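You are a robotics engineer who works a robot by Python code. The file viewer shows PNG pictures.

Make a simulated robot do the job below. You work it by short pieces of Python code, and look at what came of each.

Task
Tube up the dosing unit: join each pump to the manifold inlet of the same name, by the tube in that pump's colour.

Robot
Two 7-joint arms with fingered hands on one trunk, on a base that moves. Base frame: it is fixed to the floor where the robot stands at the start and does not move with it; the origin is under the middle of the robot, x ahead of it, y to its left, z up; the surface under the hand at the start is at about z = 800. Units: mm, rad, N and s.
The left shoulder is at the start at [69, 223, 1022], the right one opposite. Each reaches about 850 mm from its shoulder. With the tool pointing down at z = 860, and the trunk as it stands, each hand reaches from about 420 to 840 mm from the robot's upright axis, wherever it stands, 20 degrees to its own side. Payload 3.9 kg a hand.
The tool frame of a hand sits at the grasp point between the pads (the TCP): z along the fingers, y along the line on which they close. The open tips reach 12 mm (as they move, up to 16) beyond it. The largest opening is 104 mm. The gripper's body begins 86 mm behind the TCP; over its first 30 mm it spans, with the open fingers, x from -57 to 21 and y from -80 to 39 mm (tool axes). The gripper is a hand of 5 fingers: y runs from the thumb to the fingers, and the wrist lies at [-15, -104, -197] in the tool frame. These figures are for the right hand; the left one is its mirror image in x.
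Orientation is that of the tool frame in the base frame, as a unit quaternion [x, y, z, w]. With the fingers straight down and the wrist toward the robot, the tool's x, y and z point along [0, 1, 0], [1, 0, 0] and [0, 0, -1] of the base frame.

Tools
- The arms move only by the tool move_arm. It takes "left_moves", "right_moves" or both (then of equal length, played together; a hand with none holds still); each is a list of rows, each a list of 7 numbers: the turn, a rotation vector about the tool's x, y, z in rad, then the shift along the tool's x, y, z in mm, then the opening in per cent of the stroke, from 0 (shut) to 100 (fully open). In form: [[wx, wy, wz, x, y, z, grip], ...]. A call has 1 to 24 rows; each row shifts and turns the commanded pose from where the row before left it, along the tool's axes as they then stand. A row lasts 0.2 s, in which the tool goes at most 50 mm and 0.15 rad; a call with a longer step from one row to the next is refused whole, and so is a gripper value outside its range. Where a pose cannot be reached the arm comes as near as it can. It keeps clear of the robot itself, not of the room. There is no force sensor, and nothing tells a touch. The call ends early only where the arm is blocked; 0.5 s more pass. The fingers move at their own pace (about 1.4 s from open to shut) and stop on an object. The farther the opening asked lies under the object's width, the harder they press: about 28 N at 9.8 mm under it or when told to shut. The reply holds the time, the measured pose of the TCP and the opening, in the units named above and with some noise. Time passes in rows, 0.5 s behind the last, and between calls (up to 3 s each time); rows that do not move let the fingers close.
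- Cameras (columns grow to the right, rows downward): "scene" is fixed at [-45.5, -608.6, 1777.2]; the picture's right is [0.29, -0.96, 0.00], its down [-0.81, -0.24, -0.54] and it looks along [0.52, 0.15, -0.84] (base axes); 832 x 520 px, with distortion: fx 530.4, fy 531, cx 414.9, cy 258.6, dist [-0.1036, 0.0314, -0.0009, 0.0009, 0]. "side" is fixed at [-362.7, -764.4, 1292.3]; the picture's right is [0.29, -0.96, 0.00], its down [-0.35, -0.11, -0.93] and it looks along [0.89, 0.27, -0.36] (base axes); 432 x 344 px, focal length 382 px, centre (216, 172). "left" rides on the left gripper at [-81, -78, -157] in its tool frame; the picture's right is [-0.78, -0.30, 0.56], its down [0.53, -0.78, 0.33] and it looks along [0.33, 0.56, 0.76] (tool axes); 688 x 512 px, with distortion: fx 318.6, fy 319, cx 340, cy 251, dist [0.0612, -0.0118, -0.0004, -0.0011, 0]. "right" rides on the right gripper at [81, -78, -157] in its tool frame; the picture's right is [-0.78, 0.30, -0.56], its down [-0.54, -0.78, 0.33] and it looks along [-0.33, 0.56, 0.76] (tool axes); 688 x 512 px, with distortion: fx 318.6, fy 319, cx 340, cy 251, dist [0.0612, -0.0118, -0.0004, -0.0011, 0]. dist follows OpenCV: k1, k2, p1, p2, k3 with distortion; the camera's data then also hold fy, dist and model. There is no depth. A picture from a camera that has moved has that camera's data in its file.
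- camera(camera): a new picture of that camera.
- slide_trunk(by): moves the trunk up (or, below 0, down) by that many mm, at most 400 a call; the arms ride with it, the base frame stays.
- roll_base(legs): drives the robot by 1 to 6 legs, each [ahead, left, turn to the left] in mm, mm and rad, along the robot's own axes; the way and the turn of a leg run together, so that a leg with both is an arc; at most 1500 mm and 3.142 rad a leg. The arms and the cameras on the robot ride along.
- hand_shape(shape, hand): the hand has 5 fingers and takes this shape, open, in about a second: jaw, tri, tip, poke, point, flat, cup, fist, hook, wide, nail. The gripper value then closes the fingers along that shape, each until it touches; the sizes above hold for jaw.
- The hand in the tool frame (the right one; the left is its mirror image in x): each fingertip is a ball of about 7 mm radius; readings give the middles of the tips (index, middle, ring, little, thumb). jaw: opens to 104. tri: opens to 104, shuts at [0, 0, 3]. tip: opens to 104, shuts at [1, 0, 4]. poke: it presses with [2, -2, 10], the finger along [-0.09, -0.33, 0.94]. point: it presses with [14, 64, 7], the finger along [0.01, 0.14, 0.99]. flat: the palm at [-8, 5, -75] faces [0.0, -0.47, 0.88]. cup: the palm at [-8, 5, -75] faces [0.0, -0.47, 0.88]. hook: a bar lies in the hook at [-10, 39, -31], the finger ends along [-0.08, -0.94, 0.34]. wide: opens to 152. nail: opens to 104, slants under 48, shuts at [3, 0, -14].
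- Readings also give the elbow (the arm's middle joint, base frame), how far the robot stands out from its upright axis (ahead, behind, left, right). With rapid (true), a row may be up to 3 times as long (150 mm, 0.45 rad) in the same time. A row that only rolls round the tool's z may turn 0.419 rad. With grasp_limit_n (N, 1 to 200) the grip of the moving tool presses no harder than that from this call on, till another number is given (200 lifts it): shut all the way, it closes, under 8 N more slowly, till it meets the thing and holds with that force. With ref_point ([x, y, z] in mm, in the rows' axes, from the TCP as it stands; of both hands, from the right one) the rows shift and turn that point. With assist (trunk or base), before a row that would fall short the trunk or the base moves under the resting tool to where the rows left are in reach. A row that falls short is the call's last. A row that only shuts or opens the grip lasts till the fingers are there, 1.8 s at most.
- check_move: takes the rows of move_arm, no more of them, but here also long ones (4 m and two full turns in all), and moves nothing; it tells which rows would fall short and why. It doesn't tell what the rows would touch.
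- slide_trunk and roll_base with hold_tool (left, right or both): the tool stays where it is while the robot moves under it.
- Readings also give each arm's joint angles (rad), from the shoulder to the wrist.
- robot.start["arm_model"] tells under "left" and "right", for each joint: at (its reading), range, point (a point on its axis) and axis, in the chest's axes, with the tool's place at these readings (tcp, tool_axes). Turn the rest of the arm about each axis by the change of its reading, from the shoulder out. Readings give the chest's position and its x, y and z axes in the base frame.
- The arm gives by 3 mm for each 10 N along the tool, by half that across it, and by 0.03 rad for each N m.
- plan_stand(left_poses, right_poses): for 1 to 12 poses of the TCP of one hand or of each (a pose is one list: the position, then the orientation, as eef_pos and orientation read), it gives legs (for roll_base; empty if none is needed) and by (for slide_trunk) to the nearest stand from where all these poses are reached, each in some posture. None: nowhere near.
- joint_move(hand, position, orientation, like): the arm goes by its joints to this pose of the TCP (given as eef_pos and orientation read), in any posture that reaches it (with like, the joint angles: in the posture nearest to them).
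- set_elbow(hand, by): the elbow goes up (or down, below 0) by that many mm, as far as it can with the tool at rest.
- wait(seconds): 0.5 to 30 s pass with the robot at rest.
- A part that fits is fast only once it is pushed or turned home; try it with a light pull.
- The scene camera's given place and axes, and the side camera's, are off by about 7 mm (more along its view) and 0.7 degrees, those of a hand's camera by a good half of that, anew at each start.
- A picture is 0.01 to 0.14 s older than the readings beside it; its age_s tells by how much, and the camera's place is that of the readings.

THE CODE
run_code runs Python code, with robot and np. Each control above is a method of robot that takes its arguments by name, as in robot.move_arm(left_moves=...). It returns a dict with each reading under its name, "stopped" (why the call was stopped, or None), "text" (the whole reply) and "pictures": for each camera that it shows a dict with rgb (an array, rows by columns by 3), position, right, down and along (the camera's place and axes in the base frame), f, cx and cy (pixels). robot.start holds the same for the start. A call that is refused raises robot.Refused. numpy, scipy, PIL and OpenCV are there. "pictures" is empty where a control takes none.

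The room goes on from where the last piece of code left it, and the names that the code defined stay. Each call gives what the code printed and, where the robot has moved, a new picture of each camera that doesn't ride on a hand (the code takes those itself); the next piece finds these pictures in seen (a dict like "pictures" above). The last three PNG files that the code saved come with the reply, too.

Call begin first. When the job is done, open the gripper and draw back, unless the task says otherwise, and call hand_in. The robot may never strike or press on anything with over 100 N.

Request:
begin()

```text
The code runs in /workdir/runs/start0.
time_s: 0.0
left_eef_pos: [431.0, -74.2, 1163.6]
left_orientation: [0.707, 0.707, 0.0, -0.001]
left_grip_width: 103.6
left_shape: jaw
left_fingertips: [[-6.5, 57.5, 2.4], [11.1, 58.3, 3.9], [28.3, 60.0, 0.2], [42.9, 56.9, -18.7], [-0.4, -59.0, 2.8]]
left_joint angles: [2.374, 0.003, -1.11, 1.388, 1.426, -2.011, 1.34]
left_elbow: [335.7, 205.7, 1215.0]
right_eef_pos: [367.4, -417.4, 1180.7]
right_orientation: [0.707, 0.707, 0.0, -0.001]
right_grip_width: 103.8
right_shape: jaw
right_fingertips: [[5.4, 58.8, 3.6], [-11.2, 58.8, 3.6], [-27.7, 59.0, 0.0], [-43.3, 56.6, -18.6], [-0.1, -59.0, 1.9]]
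right_joint angles: [2.719, 1.253, -1.4, 1.655, 1.712, -2.011, 0.442]
right_elbow: [137.2, -529.6, 1122.4]
trunk travel left (down, up): [-150.0, 241.0]
robot x, y, heading: [-1.1, -2.0, -0.003]
stands out: [507.0, 432.0, 284.0, 595.0]
chest position: [30.3, -1.9, 1029.5]
chest axes: [[0.9783, 0.0005, -0.207], [0.0, 1.0, 0.0023], [0.207, -0.0023, 0.9783]]
at 0 s; pictures: scene, side
```

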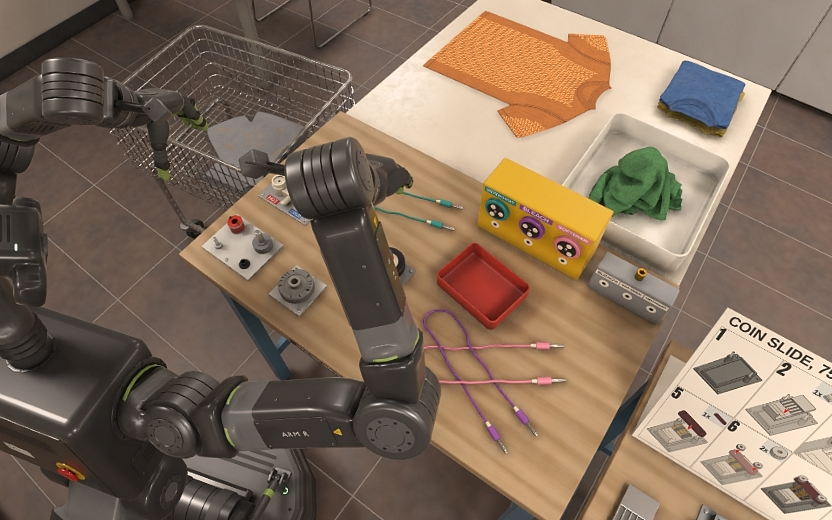

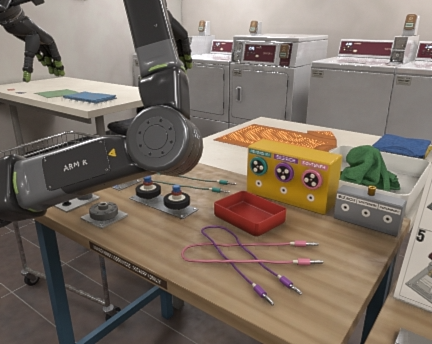

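```python
import numpy as np, cv2
from PIL import Image
print(robot.start.keys())
for k,v in robot.start.items():
    if k not in('pictures','text'): print(k,v)
for k,p in robot.start['pictures'].items():
    print(k,{a:b for a,b in p.items() if a!='rgb'})
s=robot.start['pictures']['scene']['rgb']
Image.fromarray(s[140:480,340:700]).resize((1440,1360),Image.BICUBIC).save('a.png')
r=robot.camera(camera='right')
print(r.keys())
p=r['pictures']['right'];print({a:b for a,b in p.items() if a!='rgb'})
Image.fromarray(p['rgb']).save('b.png')
r=robot.camera(camera='left')
p=r['pictures']['left']
Image.fromarray(p['rgb']).save('c.png')
```

```text
dict_keys(['stopped', 'text', 'time_s', 'left_eef_pos', 'left_orientation', 'left_grip_width', 'left_shape', 'left_fingertips', 'left_joint angles', 'left_elbow', 'right_eef_pos', 'right_orientation', 'right_grip_width', 'right_shape', 'right_fingertips', 'right_joint angles', 'right_elbow', 'trunk travel left (down, up)', 'robot x, y, heading', 'stands out', 'chest position', 'chest axes', 'pictures', 'arm_model'])
stopped None
time_s 0.0
left_eef_pos [431.0, -74.2, 1163.6]
left_orientation [0.707, 0.707, 0.0, -0.001]
left_grip_width 103.6
left_shape jaw
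left_fingertips [[-6.5, 57.5, 2.4], [11.1, 58.3, 3.9], [28.3, 60.0, 0.2], [42.9, 56.9, -18.7], [-0.4, -59.0, 2.8]]
left_joint angles [2.374, 0.003, -1.11, 1.388, 1.426, -2.011, 1.34]
left_elbow [335.7, 205.7, 1215.0]
right_eef_pos [367.4, -417.4, 1180.7]
right_orientation [0.707, 0.707, 0.0, -0.001]
right_grip_width 103.8
right_shape jaw
right_fingertips [[5.4, 58.8, 3.6], [-11.2, 58.8, 3.6], [-27.7, 59.0, 0.0], [-43.3, 56.6, -18.6], [-0.1, -59.0, 1.9]]
right_joint angles [2.719, 1.253, -1.4, 1.655, 1.712, -2.011, 0.442]
right_elbow [137.2, -529.6, 1122.4]
trunk travel left (down, up) [-150.0, 241.0]
robot x, y, heading [-1.1, -2.0, -0.003]
stands out [507.0, 432.0, 284.0, 595.0]
chest position [30.3, -1.9, 1029.5]
chest axes [[0.9783, 0.0005, -0.207], [0.0, 1.0, 0.0023], [0.207, -0.0023, 0.9783]]
arm_model {'left': {'at': [2.37312, 0.00384, -1.1102, 1.38736, 1.42576, -2.01097, 1.33989], 'range': [[-1.15192, 2.96706], [-0.40143, 2.56563], [-2.56563, 2.56563], [0.03491, 2.51327], [-2.86234, 2.86234], [-2.00713, 2.00713], [-3.00197, 3.00197]], 'point': [[38.6, 155.9, 0.1], [38.7, 225.4, -0.1], [106.9, 225.9, 70.6], [259.7, 209.2, 242.0], [256.5, 127.5, 297.5], [218.3, -53.2, 387.8], [259.8, -53.3, 351.7]], 'axis': [[-0.0005, -1.0, 0.0023], [-0.7198, 0.0019, 0.6941], [-0.6941, -0.0052, -0.7198], [0.6458, -0.4462, -0.6195], [0.186, 0.879, -0.4392], [-0.6393, -0.2311, -0.7334], [-0.7542, 0.0028, 0.6566]], 'slides': [False, False, False, False, False, False, False], 'tcp': [361.3, -68.9, 216.5], 'tool_axes': [[0.0005, 1.0, -0.0036], [0.9783, 0.0002, 0.2072], [0.2072, -0.0037, -0.9783]]}, 'right': {'at': [2.7194, 1.25245, -1.39993, 1.65527, 1.7113, -2.01114, 0.44122], 'range': [[-1.15192, 2.96706], [-0.40143, 2.56563], [-2.56563, 2.56563], [0.03491, 2.51327], [-2.86234, 2.86234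], [-2.00713, 2.00713], [-3.00197, 3.00197]], 'point': [[38.5, -151.2, 0.8], [38.4, -220.7, 0.9], [51.0, -314.0, 29.2], [84.7, -525.4, 113.7], [108.5, -506.1, 207.6], [152.9, -426.0, 391.7], [194.4, -426.2, 355.6]], 'axis': [[-0.0005, -1.0, 0.0023], [0.9127, -0.0014, -0.4086], [0.1274, -0.9492, 0.2878], [-0.9654, -0.0522, 0.2553], [0.2158, 0.3894, 0.8954], [0.28, -0.9032, 0.3254], [0.7542, -0.0028, -0.6566]], 'slides': [False, False, False, False, False, False, False], 'tcp': [295.9, -411.7, 220.4], 'tool_axes': [[0.0005, 1.0, -0.0037], [0.9783, 0.0003, 0.2071], [0.2071, -0.0037, -0.9783]]}}
scene {'position': array([ -45.5, -608.6, 1777.2]), 'right': array([ 0.2861, -0.9582,  0.    ]), 'down': array([-0.8064, -0.2408, -0.5401]), 'along': array([ 0.5175,  0.1545, -0.8416]), 'f': 530.4, 'cx': 414.9, 'cy': 258.6, 'fy': 531.0, 'dist': array([-0.1036,  0.0314, -0.0009,  0.0009,  0.    ]), 'model': 'radial', 'age_s': 0.056}
right {'position': array([ 289.7, -336.6, 1339.1]), 'right': array([ 0.2978, -0.7764,  0.5553]), 'down': array([-0.7768, -0.5352, -0.3318]), 'along': array([ 0.5549, -0.3326, -0.7626]), 'f': 318.6, 'cx': 340.0, 'cy': 251.0, 'fy': 319.0, 'dist': array([ 0.0612, -0.0118, -0.0004, -0.0011,  0.    ]), 'model': 'radial', 'age_s': 0.023}
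left {'position': array([ 354.3, -155.6, 1321.1]), 'right': array([-0.2964, -0.7748, -0.5583]), 'down': array([-0.7776,  0.5353, -0.3299]), 'along': array([ 0.5544,  0.3364, -0.7612]), 'f': 318.6, 'cx': 340.0, 'cy': 251.0, 'fy': 319.0, 'dist': array([ 0.0612, -0.0118, -0.0004, -0.0011,  0.    ]), 'model': 'radial', 'age_s': 0.033}
side {'position': array([-362.7, -764.4, 1292.3]), 'right': array([ 0.2942, -0.9558,  0.    ]), 'down': array([-0.3473, -0.1069, -0.9317]), 'along': array([ 0.8904,  0.2741, -0.3633]), 'f': 382.5, 'cx': 216.0, 'cy': 172.0, 'age_s': 0.093}
dict_keys(['stopped', 'text', 'taken', 'pictures'])
{'position': array([ 289.7, -336.6, 1339.1]), 'right': array([ 0.2978, -0.7764,  0.5553]), 'down': array([-0.7768, -0.5352, -0.3318]), 'along': array([ 0.5549, -0.3326, -0.7626]), 'f': 318.6, 'cx': 340.0, 'cy': 251.0, 'fy': 319.0, 'dist': array([ 0.0612, -0.0118, -0.0004, -0.0011,  0.    ]), 'model': 'radial', 'age_s': 0.023}
at 0 s; pictures: a.png, b.png, c.png
```

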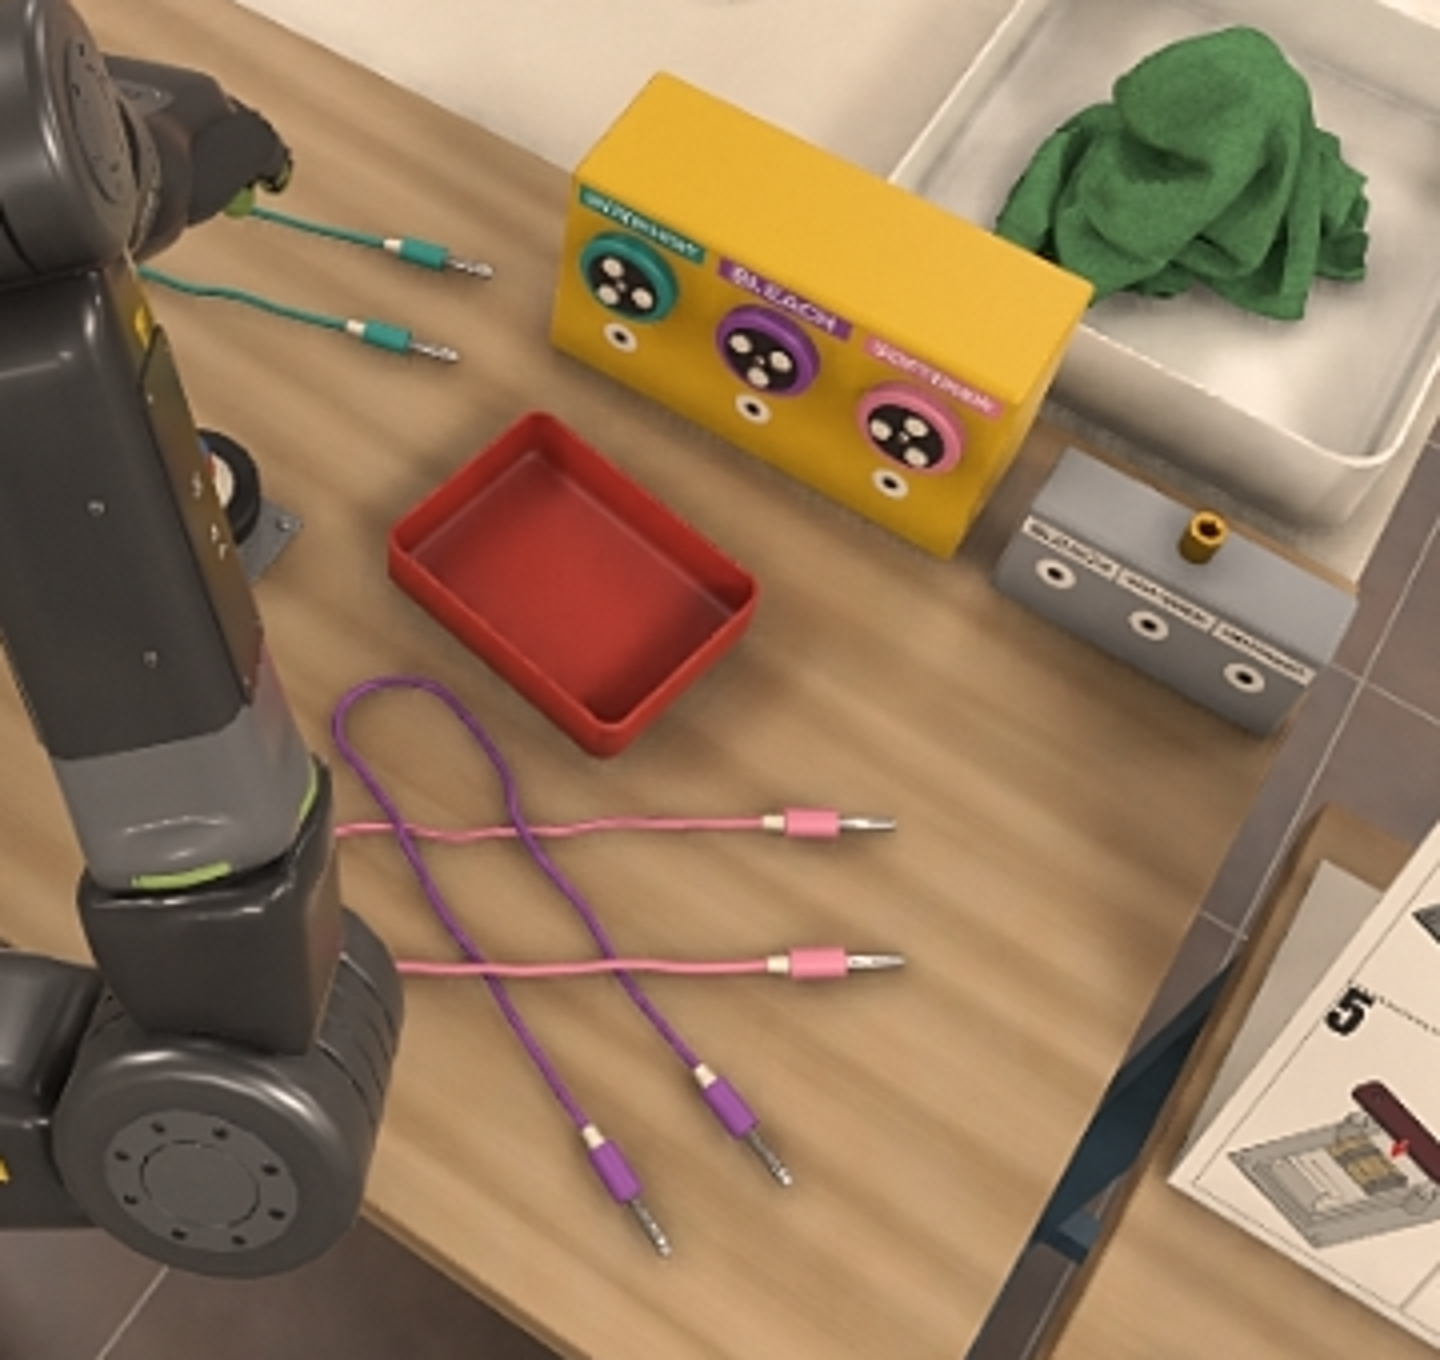

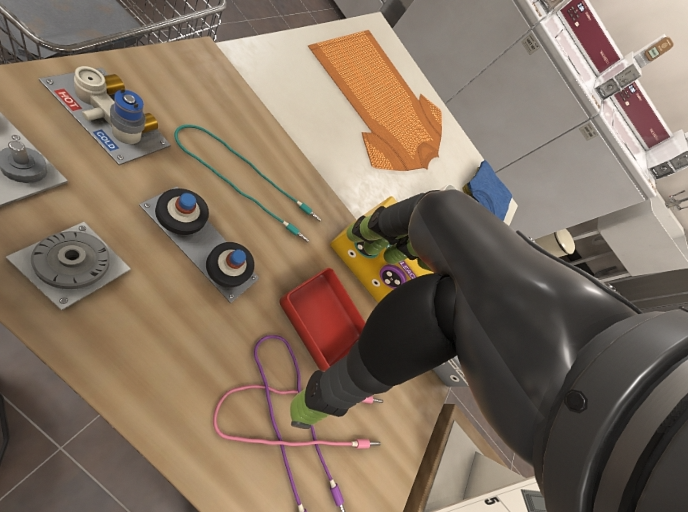

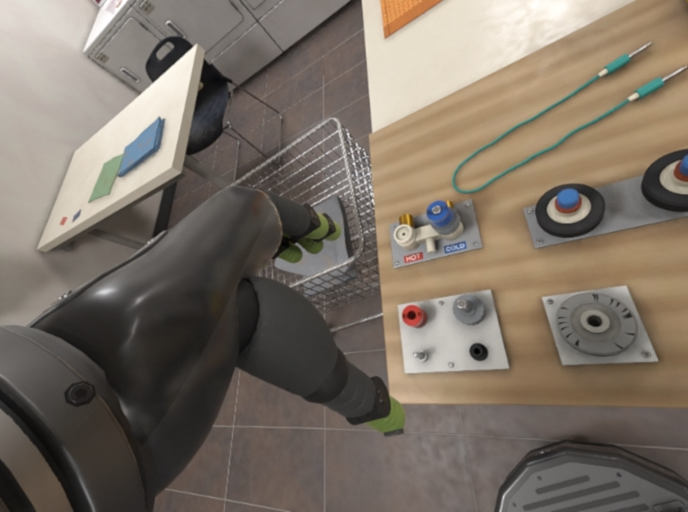

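```python
from scipy.spatial.transform import Rotation as Rot
np.set_printoptions(precision=1,suppress=True,linewidth=150)
def K_(p):
    return np.array([[p['f'],0,p['cx']],[0,p.get('fy',p['f']),p['cy']],[0,0,1.]]), np.array(p.get('dist',np.zeros(5)),float)
def Rc(p): return np.array([p['right'],p['down'],p['along']],float).T
def ray(p,u,v):
    K,d=K_(p)
    xy=cv2.undistortPointsIter(np.array([[[u,v]]],float),K,d,None,None,(3,50,1e-9))[0,0]
    r=Rc(p)@np.array([xy[0],xy[1],1.]); return np.array(p['position'],float), r/np.linalg.norm(r)
def onz(p,u,v,z):
    o,r=ray(p,u,v); return o+r*(z-o[2])/r[2]
def proj(p,X):
    K,d=K_(p); X=np.atleast_2d(np.array(X,float))
    c=(X-np.array(p['position']))@Rc(p)
    uv,_=cv2.projectPoints(c,np.zeros(3),np.zeros(3),K,d); return uv[:,0,:].squeeze()
def tri(obs):
    A=np.zeros((3,3));b=np.zeros(3);rs=[]
    for p,u,v in obs:
        o,r=ray(p,u,v);M=np.eye(3)-np.outer(r,r);A+=M;b+=M@o;rs.append((o,M))
    X=np.linalg.solve(A,b)
    return X,np.array([np.linalg.norm(M@(X-o)) for o,M in rs])
def crop(p,x0,y0,x1,y1,s,name,grid=True):
    im=p['rgb'] if isinstance(p,dict) else p
    x0,y0=max(0,int(x0)),max(0,int(y0));x1=min(im.shape[1],int(x1));y1=min(im.shape[0],int(y1))
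    c=cv2.resize(np.ascontiguousarray(im[y0:y1,x0:x1]),None,fx=s,fy=s,interpolation=cv2.INTER_CUBIC)
    if grid:
        st=10 if s>=6 else 20 if s>=3 else 50
        for x in range((x0+st-1)//st*st,x1,st):
            X=int((x-x0+.5)*s);cv2.line(c,(X,0),(X,8),(0,255,255),1);cv2.putText(c,str(x),(X-12,20),0,0.38,(0,255,255),1)
        for y in range((y0+st-1)//st*st,y1,st):
            Y=int((y-y0+.5)*s);cv2.line(c,(0,Y),(8,Y),(0,255,255),1);cv2.putText(c,str(y),(10,Y+4),0,0.38,(0,255,255),1)
    if name: Image.fromarray(c).save(name)
    return c
S0=robot.start['pictures']['scene'];D0=robot.start['pictures']['side'];R0=robot.start['pictures']['right'];L0=robot.start['pictures']['left']
crop(D0,160,130,420,320,5,'a.png')
def sc(x,y): return (340+(x+.5)/4-.5,140+(y+.5)/4-.5)
for n,a,b in [('det',(620,337),(258.5,183.5)),('ble',(753,409),(283,191)),('sof',(890,483),(310,198)),('m1',(1055,573),(347,208)),('m2',(1148,625),(367,214)),('m3',(1244,678),(389,220))]:
    print(n,tri([(S0,*sc(*a)),(D0,*b)]))
for n,a in [('g1',(420,255)),('g1t',(490,271)),('g2',(385,336)),('g2t',(457,355)),('p1',(812,823)),('p1t',(895,825)),('p2',(818,963)),('p2t',(903,961)),('v1',(730,1107)),('v1t',(788,1183)),('v2',(614,1173)),('v2t',(667,1253))]:
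    print(n,onz(S0,*sc(*a),806))
for a in [(540,412),(757,597),(605,730),(390,540)]: print('tray',onz(S0,*sc(*a),835))
```

```text
det (array([ 656.4, -579.7,  855.2]), array([0.8, 0.8]))
ble (array([ 632.4, -656. ,  851.7]), array([0.7, 0.7]))
sof (array([ 606.1, -732.6,  852.5]), array([1.2, 1.2]))
m1 (array([ 579.4, -825.5,  848.7]), array([1.2, 1.2]))
m2 (array([ 562.9, -874.2,  847.2]), array([0.1, 0.1]))
m3 (array([ 546.1, -923.9,  847. ]), array([0.3, 0.3]))
g1 [ 718.1 -453.   806. ]
g1t [ 718.4 -495.   806. ]
g2 [ 655.7 -449.   806. ]
g2t [ 654.5 -491.5  806. ]
p1 [ 428.3 -731.6  806. ]
p1t [ 438.7 -771.8  806. ]
p2 [ 357.1 -746.6  806. ]
p2t [ 369.4 -786.1  806. ]
v1 [ 276.7 -719.1  806. ]
v1t [ 249.4 -751.3  806. ]
v2 [ 232. -674.  806.]
v2t [ 203.6 -704.7  806. ]
tray [ 609.8 -547.3  835. ]
tray [ 530.1 -680.   835. ]
tray [ 434.5 -621.2  835. ]
tray [ 509.3 -491.   835. ]
at 0 s; pictures: a.png
```

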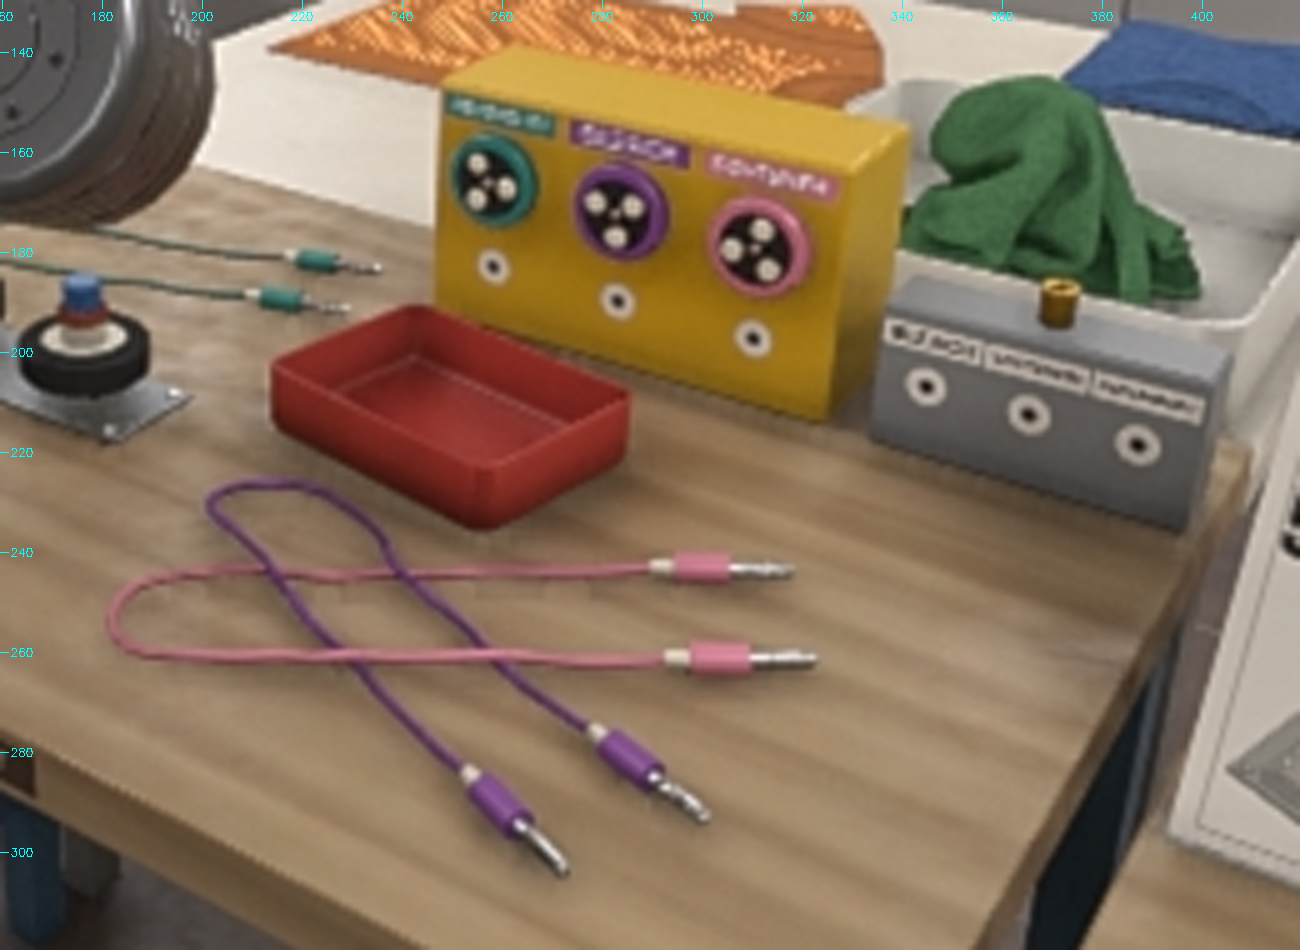

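```python
ims=[]
for sh in ['tri','tip','nail']:
    r=robot.hand_shape(shape=sh,hand='right')
    print(sh,'open',r['right_fingertips'],r['right_grip_width'])
    for g in (30,13):
        r=robot.move_arm(right_moves=[[0,0,0,0,0,0,g]])
        print(sh,g,r['right_fingertips'],r['right_grip_width'], list(r['pictures'].keys()))
    ims.append(robot.camera(camera='right')['pictures']['right']['rgb'])
print(r['text'])
Image.fromarray(np.hstack([i[100:512,200:620] for i in ims])).save('a.png')
```

```text
tri open [[8.9, 57.5, 2.8], [-9.0, 58.6, 4.6], [-25.2, -7.8, -50.2], [-36.8, -8.5, -55.8], [-0.1, -59.0, 1.9]] 102.2
tri 30 [[9.1, 21.8, 4.5], [-9.0, 22.3, 2.8], [-25.5, -7.2, -55.9], [-35.7, -8.9, -62.3], [0.4, -23.6, 3.2]] 32.7 []
tri 13 [[8.5, 14.4, 3.7], [-8.6, 13.2, 3.8], [-25.5, -7.2, -55.9], [-36.3, -8.1, -62.2], [0.4, -13.0, 3.2]] 12.5 []
tip open [[1.1, 53.6, 4.3], [-8.8, -4.3, -44.1], [-25.5, -7.2, -55.9], [-36.8, -8.3, -61.4], [0.2, -57.4, 1.7]] 93.2
tip 30 [[0.3, 22.0, 3.4], [-9.0, -2.2, -47.5], [-24.1, -7.4, -56.4], [-36.7, -8.2, -62.1], [-0.2, -23.1, 3.3]] 29.5 []
tip 13 [[0.0, 14.5, 4.9], [-9.5, -4.1, -48.0], [-24.6, -6.8, -55.4], [-36.7, -8.2, -62.1], [0.1, -14.2, 3.4]] 13.5 []
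nail open [[-0.4, 57.2, 3.5], [-9.5, -4.1, -48.0], [-24.6, -6.8, -55.4], [-36.7, -8.2, -62.1], [-0.2, -59.1, 1.2]] 96.2
nail 30 [[2.2, 23.0, -14.3], [-9.5, -3.8, -48.1], [-24.9, -7.8, -56.0], [-36.7, -8.2, -62.1], [2.3, -23.4, -15.2]] 31.1 []
nail 13 [[2.8, 12.8, -12.5], [-9.5, -4.1, -47.0], [-25.3, -6.7, -54.6], [-36.7, -8.2, -62.1], [3.0, -14.1, -15.8]] 12.6 []
time_s: 13.9
left_eef_pos: [430.7, -73.8, 1163.6]
left_orientation: [0.707, 0.707, 0.0, -0.001]
left_grip_width: 103.6
left_shape: jaw
left_fingertips: [[-6.5, 57.5, 2.4], [11.1, 58.3, 3.9], [28.3, 60.0, 0.2], [42.9, 56.9, -18.7], [-0.4, -59.0, 2.8]]
left_joint angles: [2.374, 0.005, -1.11, 1.388, 1.426, -2.012, 1.34]
left_elbow: [335.8, 208.2, 1212.6]
right_eef_pos: [367.5, -415.4, 1182.1]
right_orientation: [0.707, 0.707, 0.0, -0.001]
right_grip_width: 12.6
right_shape: nail
right_fingertips: [[2.8, 12.8, -12.5], [-9.5, -4.1, -47.0], [-25.3, -6.7, -54.6], [-36.7, -8.2, -62.1], [3.0, -14.1, -15.8]]
right_joint angles: [2.721, 1.248, -1.398, 1.653, 1.714, -2.016, 0.445]
right_elbow: [138.4, -522.9, 1123.6]
right joints allow a turn about the tool's z of: [0.175, -1.222]
trunk travel left (down, up): [-150.0, 241.0]
robot x, y, heading: [-1.1, -2.0, -0.003]
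stands out: [507.0, 432.0, 284.0, 595.0]
chest position: [30.3, -1.9, 1029.5]
chest axes: [[0.9783, 0.0005, -0.207], [0.0, 1.0, 0.0023], [0.207, -0.0023, 0.9783]]
at 14 s; pictures: scene, side, a.png
```

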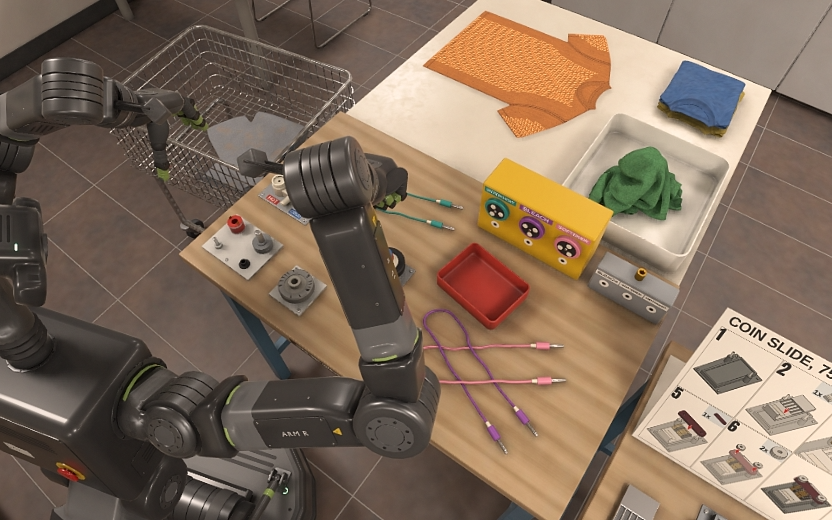

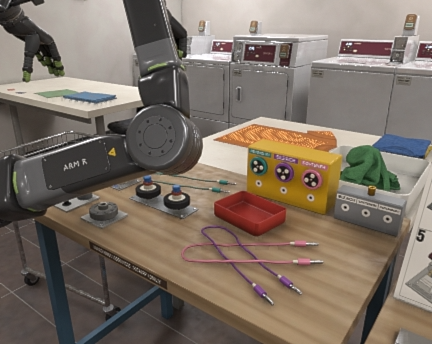

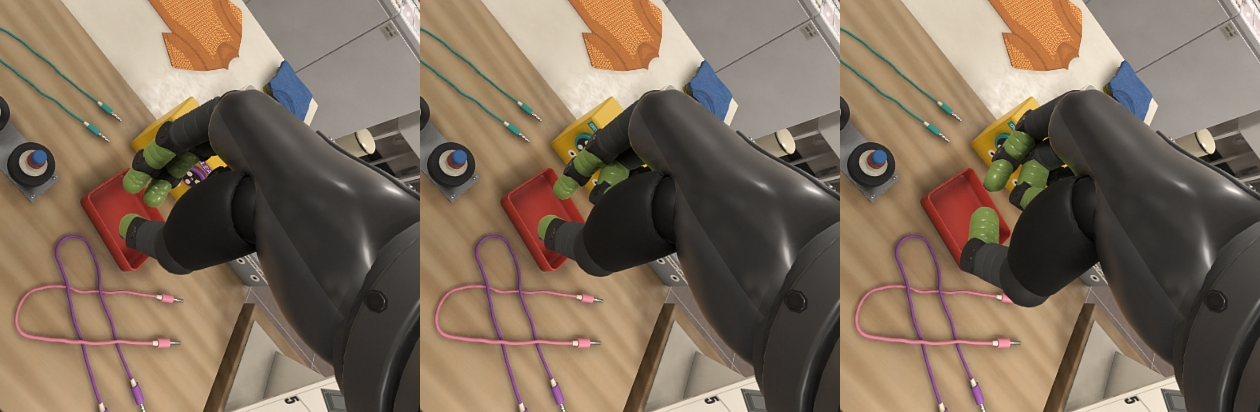

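```python
ang=np.deg2rad(-18.4);U=np.array([np.cos(ang),np.sin(ang),0]);V=np.array([-np.sin(ang),np.cos(ang),0]);Z=np.array([0,0,1.])
TF=np.array([U,V,Z]).T
def uv(X): return np.array(X)@TF
def xy(u,v,z): return TF@np.array([u,v,z],float)
for n,a in [('FL',(180,253)),('BL',(340,112)),('BR',(682,288)),('R',(556,519)),('F',(520,504)),('t2',(672,341)),('t2b',(585,519))]:
    X=onz(S0,*a,800);print(n,X,uv(X))
# top view
def topview(p,z,u0,u1,v0,v1,s):
    us=np.arange(u1,u0,-1/s);vs=np.arange(v1,v0,-1/s)
    UU,VV=np.meshgrid(us,vs,indexing='ij')
    P=np.stack([UU,VV,np.full_like(UU,z)],-1).reshape(-1,3)@TF.T
    c=(P-np.array(p['position']))@Rc(p)
    K,d=K_(p);x=c[:,0]/c[:,2];y=c[:,1]/c[:,2];r2=x*x+y*y
    k=1+d[0]*r2+d[1]*r2*r2
    xd=x*k+2*d[2]*x*y+d[3]*(r2+2*x*x);yd=y*k+d[2]*(r2+2*y*y)+2*d[3]*x*y
    mx=(K[0,0]*xd+K[0,2]);my=(K[1,1]*yd+K[1,2]);bad=(c[:,2]<=0)|(r2>3);mx[bad]=-10
    im=cv2.remap(p['rgb'],mx.reshape(UU.shape).astype('f4'),my.reshape(UU.shape).astype('f4'),cv2.INTER_CUBIC)
    st=50 if s<3 else 20 if s<6 else 10
    for u in range(int(np.ceil(u0/st)*st),int(u1),st):
        Y=int((u1-u)*s);cv2.line(im,(0,Y),(8,Y),(0,255,255),1);cv2.putText(im,str(u),(10,Y+4),0,0.38,(0,255,255),1)
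    for v in range(int(np.ceil(v0/st)*st),int(v1),st):
        X=int((v1-v)*s);cv2.line(im,(X,0),(X,8),(0,255,255),1);cv2.putText(im,str(v),(X-14,20),0,0.38,(0,255,255),1)
    return im
Image.fromarray(topview(S0,803,250,1000,-900,350,1.1)).save('a.png')
Image.fromarray(topview(R0,803,250,1000,-900,350,1.1)).save('b.png')
AM=robot.start['arm_model']
def fk(hand,q,chest_p,chest_R,allpts=False):
    m=AM[hand];R=np.eye(3);t=np.zeros(3);pts=[]
    for i in range(7):
        p=np.array(m['point'][i]);a=np.array(m['axis'][i]);a=a/np.linalg.norm(a)
        pts.append(chest_p+chest_R@(R@p+t))
        Ri=Rot.from_rotvec(a*(q[i]-m['at'][i])).as_matrix()
        t=t+R@(p-Ri@p);R=R@Ri
    P=chest_p+chest_R@(R@np.array(m['tcp'])+t);T=chest_R@R@np.array(m['tool_axes']).T
    return (P,T,np.array(pts)) if allpts else (P,T)
print(fk('right',r['right_joint angles'],np.array(r['chest position']),np.array(r['chest axes']).T,True))
```

```text
FL [418.1  81.8 800. ] [370.9 209.6 800. ]
BL [ 946.3 -101.9  800. ] [930.1 202.  800. ]
BR [  648.1 -1004.9   800. ] [ 932.1 -749.   800. ]
R [ 118.8 -810.4  800. ] [ 368.5 -731.5  800. ]
F [ 126.1 -746.1  800. ] [ 355.2 -668.1  800. ]
t2 [ 513.9 -988.   800. ] [ 799.5 -775.2  800. ]
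t2b [ 132.  -858.8  800. ] [ 396.3 -773.2  800. ]
(array([ 364.5, -412.7, 1184.2]), array([[-0.,  1., -0.],
       [ 1.,  0., -0.],
       [-0., -0., -1.]]), array([[  68.1, -153.1, 1022. ],
       [  68.1, -222.6, 1021.9],
       [  86.4, -315.8, 1047.2],
       [ 137.3, -527. , 1123.2],
       [ 179.7, -507.7, 1210.3],
       [ 260.5, -427.6, 1381.6],
       [ 293.5, -427.7, 1337.6]]))
at 14 s; pictures: a.png, b.png
```

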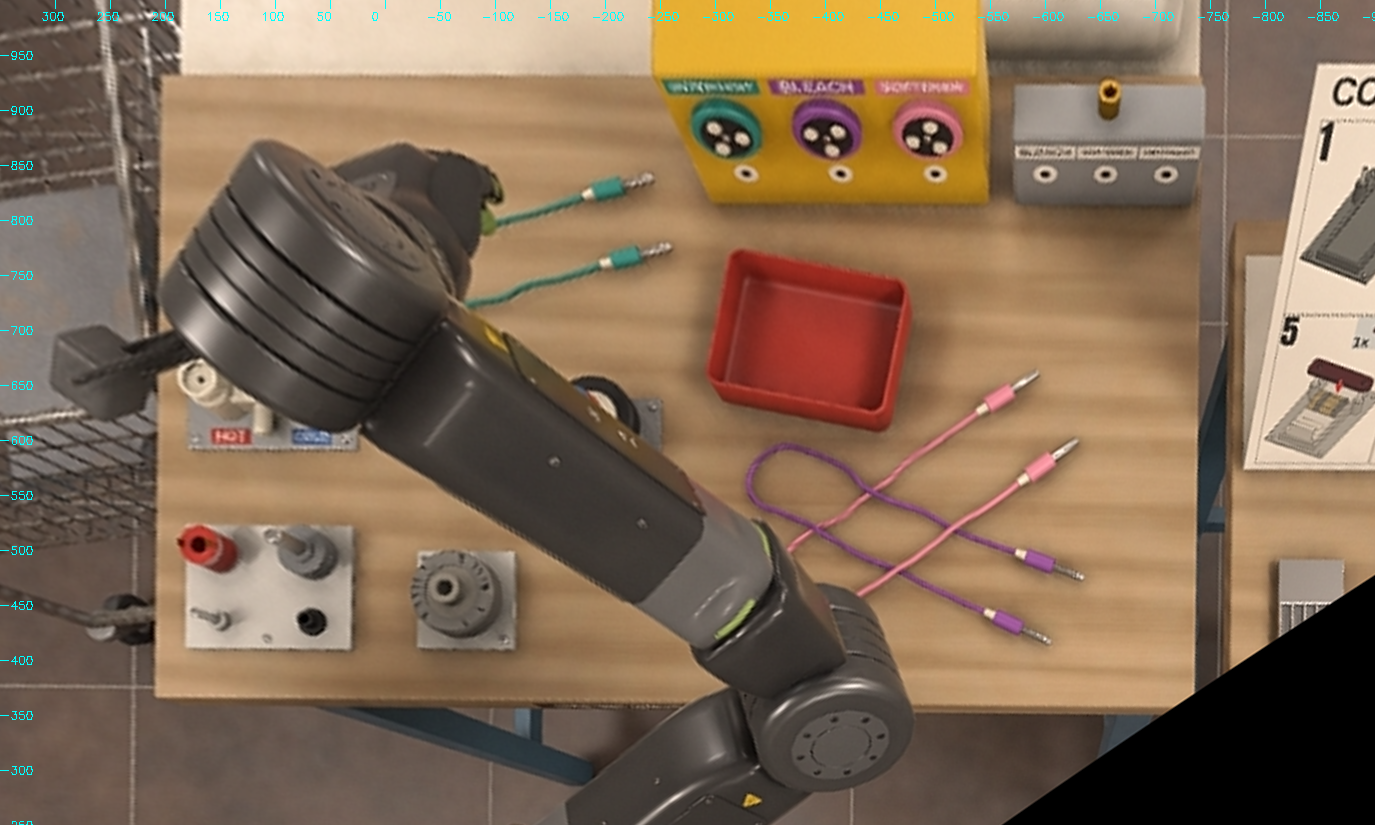

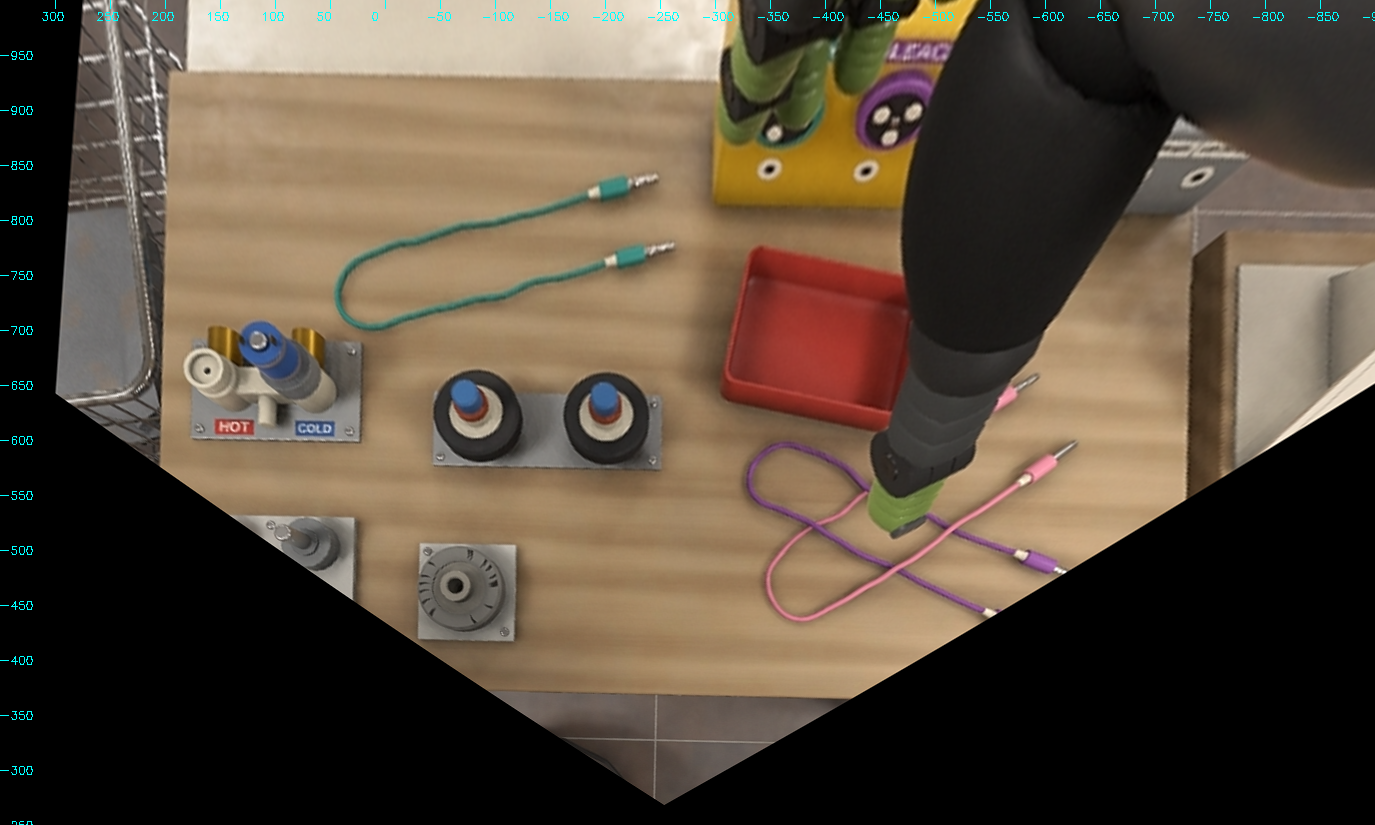

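```python
from scipy.optimize import least_squares
def gframe(head,tilt,hand='left',roll=0,pitch=0):
    h=np.deg2rad(head);t=np.deg2rad(tilt)
    a=U*np.cos(h)+V*np.sin(h)
    z=a*np.sin(t)-Z*np.cos(t);x=a*np.cos(t)+Z*np.sin(t)
    if hand=='left':x=-x
    R=np.array([x,np.cross(z,x),z]).T
    if roll: R=Rot.from_rotvec(a*np.deg2rad(roll)).as_matrix()@R
    return R
def ik(hand,P,T,cp,cR,q0=None,n=6,seed=0):
    rg=np.array(AM[hand]['range']);mid=rg.mean(1);hw=(rg[:,1]-rg[:,0])/2
    rng=np.random.default_rng(seed);out=[]
    def f(q):
        p,t=fk(hand,q,cp,cR)
        return np.r_[(p-P)/10,Rot.from_matrix(t@T.T).as_rotvec()*20,0.15*((q-mid)/hw)**3]
    for i in range(n):
        s=np.clip(q0,rg[:,0]+.01,rg[:,1]-.01) if (i==0 and q0 is not None) else mid+hw*rng.uniform(-.7,.7,7)
        o=least_squares(f,s,bounds=(rg[:,0],rg[:,1]),max_nfev=40)
        e=np.linalg.norm(o.fun[:6]);mg=np.min(np.minimum(o.x-rg[:,0],rg[:,1]-o.x))
        out.append((e,mg,o.x))
    return out
cp0=np.array([30.3,0,1029.5]);cR0=np.array([[0.9783,0,-0.207],[0,1,0],[0.207,0,0.9783]]).T
def stand(u,v,hd):
    Rz=Rot.from_euler('z',ang+np.deg2rad(hd)).as_matrix()
    return xy(u,v,0)+Rz@cp0,Rz@cR0
tg={'g1':((828,-203,807),-77),'p1':((638,-558,807),-56),'v1':((490,-595,807),-110),'v2':((432,-566,807),-120),'det':((790,-343,850),0),'sof':((790,-504,850),0),'m3':((790,-704,850),0)}
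import time;t0=time.time()
for st in [(0,-300,0),(0,-500,0),(0,-650,0)]:
    cp,cR=stand(*st);print(st)
    for n,(p,h) in tg.items():
        o=ik('left',xy(*p),gframe(h,40),cp,cR,q0=np.array([1.2,.5,-.8,1.3,.8,-.8,.5]),n=1)
        e,mg,q=o[0];print(' ',n,round(e,2),round(mg,2),np.round(q,2).tolist(),uv(fk('left',q,cp,cR,True)[2][3]))
print(time.time()-t0)
```

```text
(0, -300, 0)
  g1 0.05 0.15 [1.6, 0.04, -0.82, 0.18, 1.28, -0.7, 0.33] [393.3 -77.2 977.5]
  p1 0.12 0.0 [1.59, -0.4, -1.57, 0.83, 0.52, -1.18, 2.28] [ 356.9 -221.2  968.3]
  v1 0.0 0.28 [1.47, -0.12, -1.44, 1.34, 0.84, -0.83, 1.46] [ 376.7 -133.6  926.8]
  v2 0.0 0.4 [1.42, -0.0, -1.42, 1.57, 0.91, -0.85, 1.33] [376.4 -95.3 910.8]
  det 4.49 0.0 [1.71, -0.4, -1.57, 0.3, 0.61, -1.38, 2.56] [ 361.2 -221.1 1002.7]
  sof 12.36 0.0 [1.7, -0.4, -1.57, 0.55, 0.6, -1.3, 2.71] [ 360.9 -221.1  998.4]
  m3 24.54 0.0 [1.67, -0.4, -1.57, 0.71, 0.58, -1.07, 2.81] [ 360.1 -221.1  990.1]
(0, -500, 0)
  g1 1.9 0.09 [1.61, 0.32, -0.83, 0.13, 1.6, -0.8, -0.05] [ 381.6 -185.9  982.3]
  p1 0.0 0.57 [1.24, 0.17, -1.1, 1.59, 0.22, -1.42, 1.96] [ 352.  -238.7  860.7]
  v1 0.0 0.65 [1.27, 0.44, -1.19, 1.86, 0.94, -0.94, 1.22] [ 337.2 -152.7  878.5]
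  v2 0.0 0.5 [1.16, 0.54, -1.09, 2.02, 1.09, -0.98, 1.01] [ 310.2 -121.9  860.9]
  det 0.0 0.36 [1.53, -0.04, -0.91, 0.65, -0.02, -1.55, 2.29] [ 387.6 -304.1  952.3]
  sof 2.96 0.0 [1.72, -0.4, -1.57, 0.22, 0.61, -1.37, 2.51] [ 361.3 -421.1 1003.6]
  m3 12.36 0.0 [1.7, -0.4, -1.57, 0.55, 0.6, -1.3, 2.71] [ 360.9 -421.1  998.4]
(0, -650, 0)
  g1 5.86 0.09 [1.58, 0.49, -0.42, 0.13, 1.3, -0.82, -0.22] [ 359.2 -278.4  981.7]
  p1 0.0 0.65 [1.01, 0.46, -0.77, 1.82, 0.31, -1.35, 1.67] [ 294.  -292.7  823.2]
  v1 0.0 0.53 [0.98, 0.75, -0.79, 1.99, 1.23, -1.02, 0.8] [ 251.8 -211.3  852.8]
  v2 0.0 0.42 [0.92, 0.91, -0.76, 2.09, 1.47, -0.99, 0.58] [ 217.3 -174.2  870.7]
  det 0.0 0.54 [1.34, 0.15, -0.43, 0.9, -0.32, -1.47, 1.95] [ 369.9 -385.6  898.7]
  sof 0.0 0.34 [1.55, -0.06, -0.97, 0.61, 0.03, -1.54, 2.32] [ 388.3 -462.   959.8]
  m3 4.95 0.0 [1.71, -0.4, -1.57, 0.32, 0.61, -1.38, 2.58] [ 361.2 -571.1 1002.4]
4.401825189590454
at 14 s; pictures: none, as the robot has not moved
```

```python
t0=time.time()
def survey(hand,sts,tilt=40,roll=0,names=None):
  for st in sts:
    cp,cR=stand(*st);s=''
    for n,(p,h) in tg.items():
        if names and n not in names: continue
        o=ik(hand,xy(*p),gframe(h,tilt,hand,roll=roll if h==0 else 0),cp,cR,q0=np.array([1.2,.5,-.8,1.3,.8,-.8,.5]),n=2)
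        e,mg,q=min(o,key=lambda a:a[0]-0.3*a[1]);s+=f' {n}:{e:.1f}/{mg:.2f}/el{uv(fk(hand,q,cp,cR,True)[2][3])[2]:.0f}'
    print(hand,st,s)
survey('left',[(80,-500,-20),(80,-500,-45),(80,-650,-20),(100,-650,0),(80,-400,-45)])
survey('right',[(50,-300,0),(50,-100,-45),(50,-300,-60),(50,-300,-90)])
print(time.time()-t0)
for a in [(497,505),(520,462),(570,441),(620,452),(687,485)]:
    print(onz(L0,*a,250),onz(L0,*a,150))
```

```text
left (80, -500, -20)  g1:0.0/1.05/el887 p1:0.0/0.26/el728 v1:0.0/0.08/el849 v2:1.1/0.00/el755 det:0.0/0.30/el789 sof:0.0/0.15/el831 m3:1.8/0.00/el1006
left (80, -500, -45)  g1:0.0/0.79/el841 p1:0.4/0.00/el837 v1:4.4/0.00/el1142 v2:6.2/0.00/el1086 det:0.0/0.36/el789 sof:0.0/0.28/el790 m3:0.0/0.17/el864
left (80, -650, -20)  g1:0.0/0.66/el915 p1:0.0/0.11/el843 v1:0.1/0.00/el1047 v2:1.3/0.00/el1120 det:0.0/0.38/el793 sof:0.0/0.29/el791 m3:0.0/0.11/el855
left (100, -650, 0)  g1:0.0/0.31/el953 p1:0.0/0.32/el831 v1:0.0/0.16/el1003 v2:0.0/0.07/el892 det:0.0/0.35/el805 sof:0.0/0.18/el831 m3:0.1/0.00/el1002
left (80, -400, -45)  g1:0.0/0.80/el816 p1:0.0/0.20/el709 v1:1.2/0.00/el799 v2:4.4/0.00/el727 det:0.0/0.32/el782 sof:0.0/0.23/el816 m3:0.3/0.10/el1004
right (50, -300, 0)  g1:21.8/0.00/el936 p1:0.6/0.00/el840 v1:0.0/0.04/el1081 v2:0.0/0.13/el1074 det:0.0/0.23/el964 sof:0.0/0.31/el860 m3:0.0/0.54/el847
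right (50, -100, -45)  g1:31.0/0.00/el965 p1:6.4/0.00/el982 v1:8.0/0.00/el970 v2:7.4/0.00/el1010 det:9.6/0.00/el988 sof:7.7/0.00/el993 m3:12.1/0.09/el991
right (50, -300, -60)  g1:45.9/0.00/el823 p1:16.7/0.00/el951 v1:20.9/0.00/el801 v2:22.4/0.00/el776 det:24.6/0.00/el926 sof:18.4/0.00/el961 m3:15.1/0.00/el979
right (50, -300, -90)  g1:44.7/0.00/el898 p1:27.8/0.00/el757 v1:28.0/0.00/el765 v2:26.6/0.00/el748 det:33.7/0.00/el774 sof:33.5/0.00/el797 m3:32.1/0.00/el918
28.102758646011353
[202.1 161.5 250. ] [187.9 191.1 150. ]
[266.8  58.4 250. ] [258.6  78.4 150. ]
[276.5 -71.9 250. ] [269.2 -64.  150. ]
[ 233.2 -149.4  250. ] [ 221.9 -148.8  150. ]
[ 157.7 -216.6  250. ] [ 139.4 -222.3  150. ]
at 14 s; pictures: none, as the robot has not moved
```

```python
ST={}
def upd(r):
    for k,v in r.items():
        if k not in('pictures',): ST[k]=v
    if r.get('stopped'): print('STOPPED:',r['stopped'])
    return r
upd(r)
def pose(h): return np.array(ST[h+'_eef_pos'],float),Rot.from_quat(ST[h+'_orientation']).as_matrix()
GR={'left':100,'right':13}
def mkrows(P0,T0,P,T,g,step=40,astep=0.13,n=None):
    d=P-P0;w=Rot.from_matrix(T0.T@T).as_rotvec()
    if n is None: n=max(1,int(np.ceil(np.linalg.norm(d)/step)),int(np.ceil(np.linalg.norm(w)/astep)))
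    rows=[];Tc=T0.copy()
    for i in range(n):
        rows.append([float(x) for x in list(w/n)+list(Tc.T@d/n)]+[g]);Tc=Tc@Rot.from_rotvec(w/n).as_matrix()
    return rows
def go(h,P=None,T=None,g=None,step=40,astep=0.13,check=True,**kw):
    P0,T0=pose(h);P=P0 if P is None else np.array(P,float);T=T0 if T is None else T
    if g is not None: GR[h]=g
    rows=mkrows(P0,T0,P,T,GR[h],step,astep)
    for i in range(0,len(rows),24):
        r=upd(robot.move_arm(**{h+'_moves':rows[i:i+24]},**kw))
        if r.get('stopped'): print(r['text']);break
    p,t=pose(h);e=np.linalg.norm(p-P);ea=np.rad2deg(Rot.from_matrix(t@T.T).magnitude())
    if e>3 or ea>2: print('go: off by',round(e,1),'mm',round(ea,1),'deg');print(r['text'][:400])
    return r
def chk(h,P,T):
    P0,T0=pose(h);w=Rot.from_matrix(T0.T@T).magnitude()
    n=int(min(24,max(1,np.ceil(w/.13),np.ceil(np.linalg.norm(P-P0)/40))))
    return robot.check_move(**{h+'_moves':mkrows(P0,T0,np.array(P,float),T,GR[h],n=n)})
def cam(c): 
    p=robot.camera(camera=c)['pictures'][c];return p
def jm(h,P,T,like=None):
    kw={} if like is None else {'like':[float(x) for x in like]}
    return upd(robot.joint_move(hand=h,position=[float(x) for x in P],orientation=Rot.from_matrix(T).as_quat().tolist(),**kw))
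def show(h):
    p,t=pose(h);print(h,'uvz',uv(p),'q',ST[h+'_joint angles'],'elbow',uv(ST[h+'_elbow']),'w',ST[h+'_grip_width'])
T=gframe(20,0,'right',roll=15)
print(T)
print(chk('right',xy(250,-600,1080),T))
```

```text
[[ 1.   0.  -0. ]
 [ 0.  -1.   0.3]
 [-0.  -0.3 -1. ]]
{'stopped': None, 'text': 'right hand would fall short: row 1, 2, 3, 4, 5, 6, 7, 8, 9, 10, 11, 12 (row 1: joint 1, 6 at its end (1 is at the shoulder); short by 7.0 mm and 0.017 rad; another posture of the arm reaches the last pose; with assist the robot looks for a place from which the rows are in reach)\nright fingertips at the last pose, as now bent (base frame): [[50.0, -665.0, 1089.0], [38.0, -658.0, 1127.0], [22.0, -657.0, 1135.0], [11.0, -658.0, 1142.0], [50.0, -639.0, 1098.0]]', 'right hand would fall short': 'row 1, 2, 3, 4, 5, 6, 7, 8, 9, 10, 11, 12 (row 1: joint 1, 6 at its end (1 is at the shoulder); short by 7.0 mm and 0.017 rad; another posture of the arm reaches the last pose; with assist the robot looks for a place from which the rows are in reach)', 'right fingertips at the last pose, as now bent (base frame)': [[50.0, -665.0, 1089.0], [38.0, -658.0, 1127.0], [22.0, -657.0, 1135.0], [11.0, -658.0, 1142.0], [50.0, -639.0, 1098.0]], 'pictures': {}}
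at 14 s; pictures: scene, side
```

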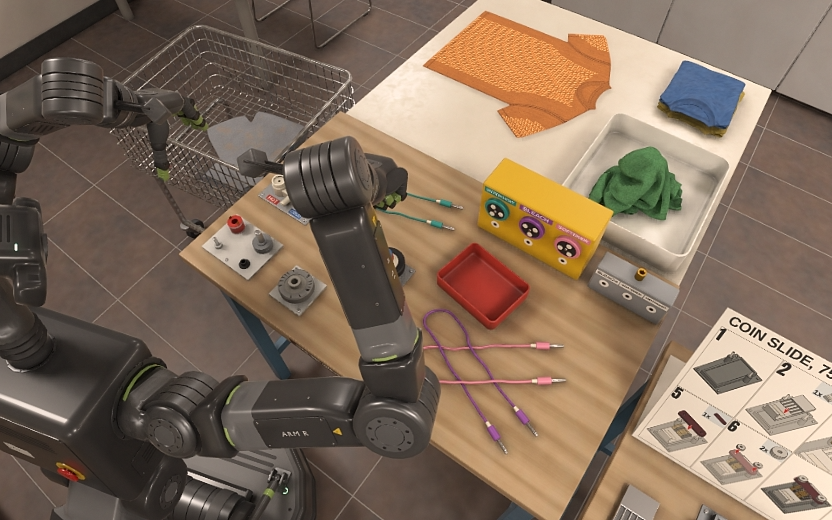

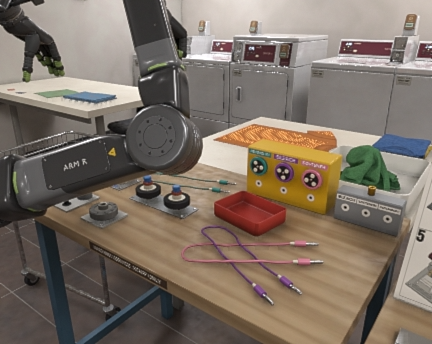

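```python
def chest(): return np.array(ST['chest position'],float),np.array(ST['chest axes'],float).T
# nominal hand cameras in tool frame
def nomcam(h,p,P,T): return T.T@(np.array(p['position'])-P),T.T@Rc(p)
CAMN={}
CAMN['right']=nomcam('right',R0,np.array(robot.start['right_eef_pos']),Rot.from_quat(robot.start['right_orientation']).as_matrix())
CAMN['left']=nomcam('left',L0,np.array(robot.start['left_eef_pos']),Rot.from_quat(robot.start['left_orientation']).as_matrix())
print(CAMN)
def lookq(h,campos,target,q0,wpos=1/50,pix=None,ch=None,n=1,seed=0,zmin=None,elmin=None):
    cp,cR=ch or chest();rg=np.array(AM[h]['range']);mid=rg.mean(1);hw=(rg[:,1]-rg[:,0])/2
    c,Rk=CAMN[h]
    if pix is None: pix=(240,230) if h=='right' else (440,230)
    dloc=np.array([(pix[0]-340)/318.6,(pix[1]-251)/319,1]);dloc=Rk@dloc/np.linalg.norm(dloc)
    def f(q):
        P,T,pts=fk(h,q,cp,cR,True);C=P+T@c;d=target-C;d=d/np.linalg.norm(d)
        ex=[max(0,zmin-P[2])/10 if zmin else 0,max(0,elmin-pts[3][2])/20 if elmin else 0]
        return np.r_[(C-campos)*wpos,(T@dloc-d)*10,0.6*((q-mid)/hw)**3,0.1*(q-q0),ex]
    rng=np.random.default_rng(seed);best=None
    for i in range(n):
        s=np.clip(q0+(0 if i==0 else rng.normal(0,.8,7)),rg[:,0]+.02,rg[:,1]-.02)
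        o=least_squares(f,s,bounds=(rg[:,0],rg[:,1]),max_nfev=50)
        if best is None or o.cost<best.cost: best=o
    P,T,pts=fk(h,best.x,cp,cR,True)
    print('cost',round(best.cost,2),'q',np.round(best.x,2).tolist(),'tcp',uv(P),'cam',uv(P+T@c),'elbow',uv(pts[3]),'wrist',uv(pts[5]))
    return best.x,P,T
q,P,T=lookq('right',xy(350,-500,1300),xy(150,-950,500),np.array(ST['right_joint angles']),n=3)
print(T.T@TF)
print(chk('right',P,T)['text'])
```

```text
{'right': (array([  81. ,  -77.9, -158.2]), array([[-0.8, -0.5, -0.3],
       [ 0.3, -0.8,  0.6],
       [-0.6,  0.3,  0.8]])), 'left': (array([ -81.2,  -76.9, -157.5]), array([[-0.8,  0.5,  0.3],
       [-0.3, -0.8,  0.6],
       [ 0.6,  0.3,  0.8]]))}
cost 0.16 q [2.18, 0.43, 0.6, 1.83, -1.98, -1.51, -0.23] tcp [ 251.3 -547.4 1138.7] cam [ 349.8 -500.2 1299.1] elbow [ 431.1 -246.1 1151.4] wrist [ 272.5 -433.  1329.6]
[[ 0.9 -0.4  0.1]
 [-0.4 -0.9  0. ]
 [ 0.  -0.1 -1. ]]
right hand would fall short: row 2, 3, 4, 5, 6, 7, 8, 9, 10, 11, 12, 13, 14, 16 (row 2: joint 1, 6 at its end (1 is at the shoulder); short by 20.0 mm and 0.122 rad; another posture of the arm reaches the last pose; with assist the robot looks for a place from which the rows are in reach)
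right fingertips at the last pose, as now bent (base frame): [[57.0, -610.0, 1152.0], [59.0, -586.0, 1185.0], [50.0, -573.0, 1191.0], [42.0, -564.0, 1197.0], [76.0, -590.0, 1153.0]]
at 14 s; pictures: scene, side
```

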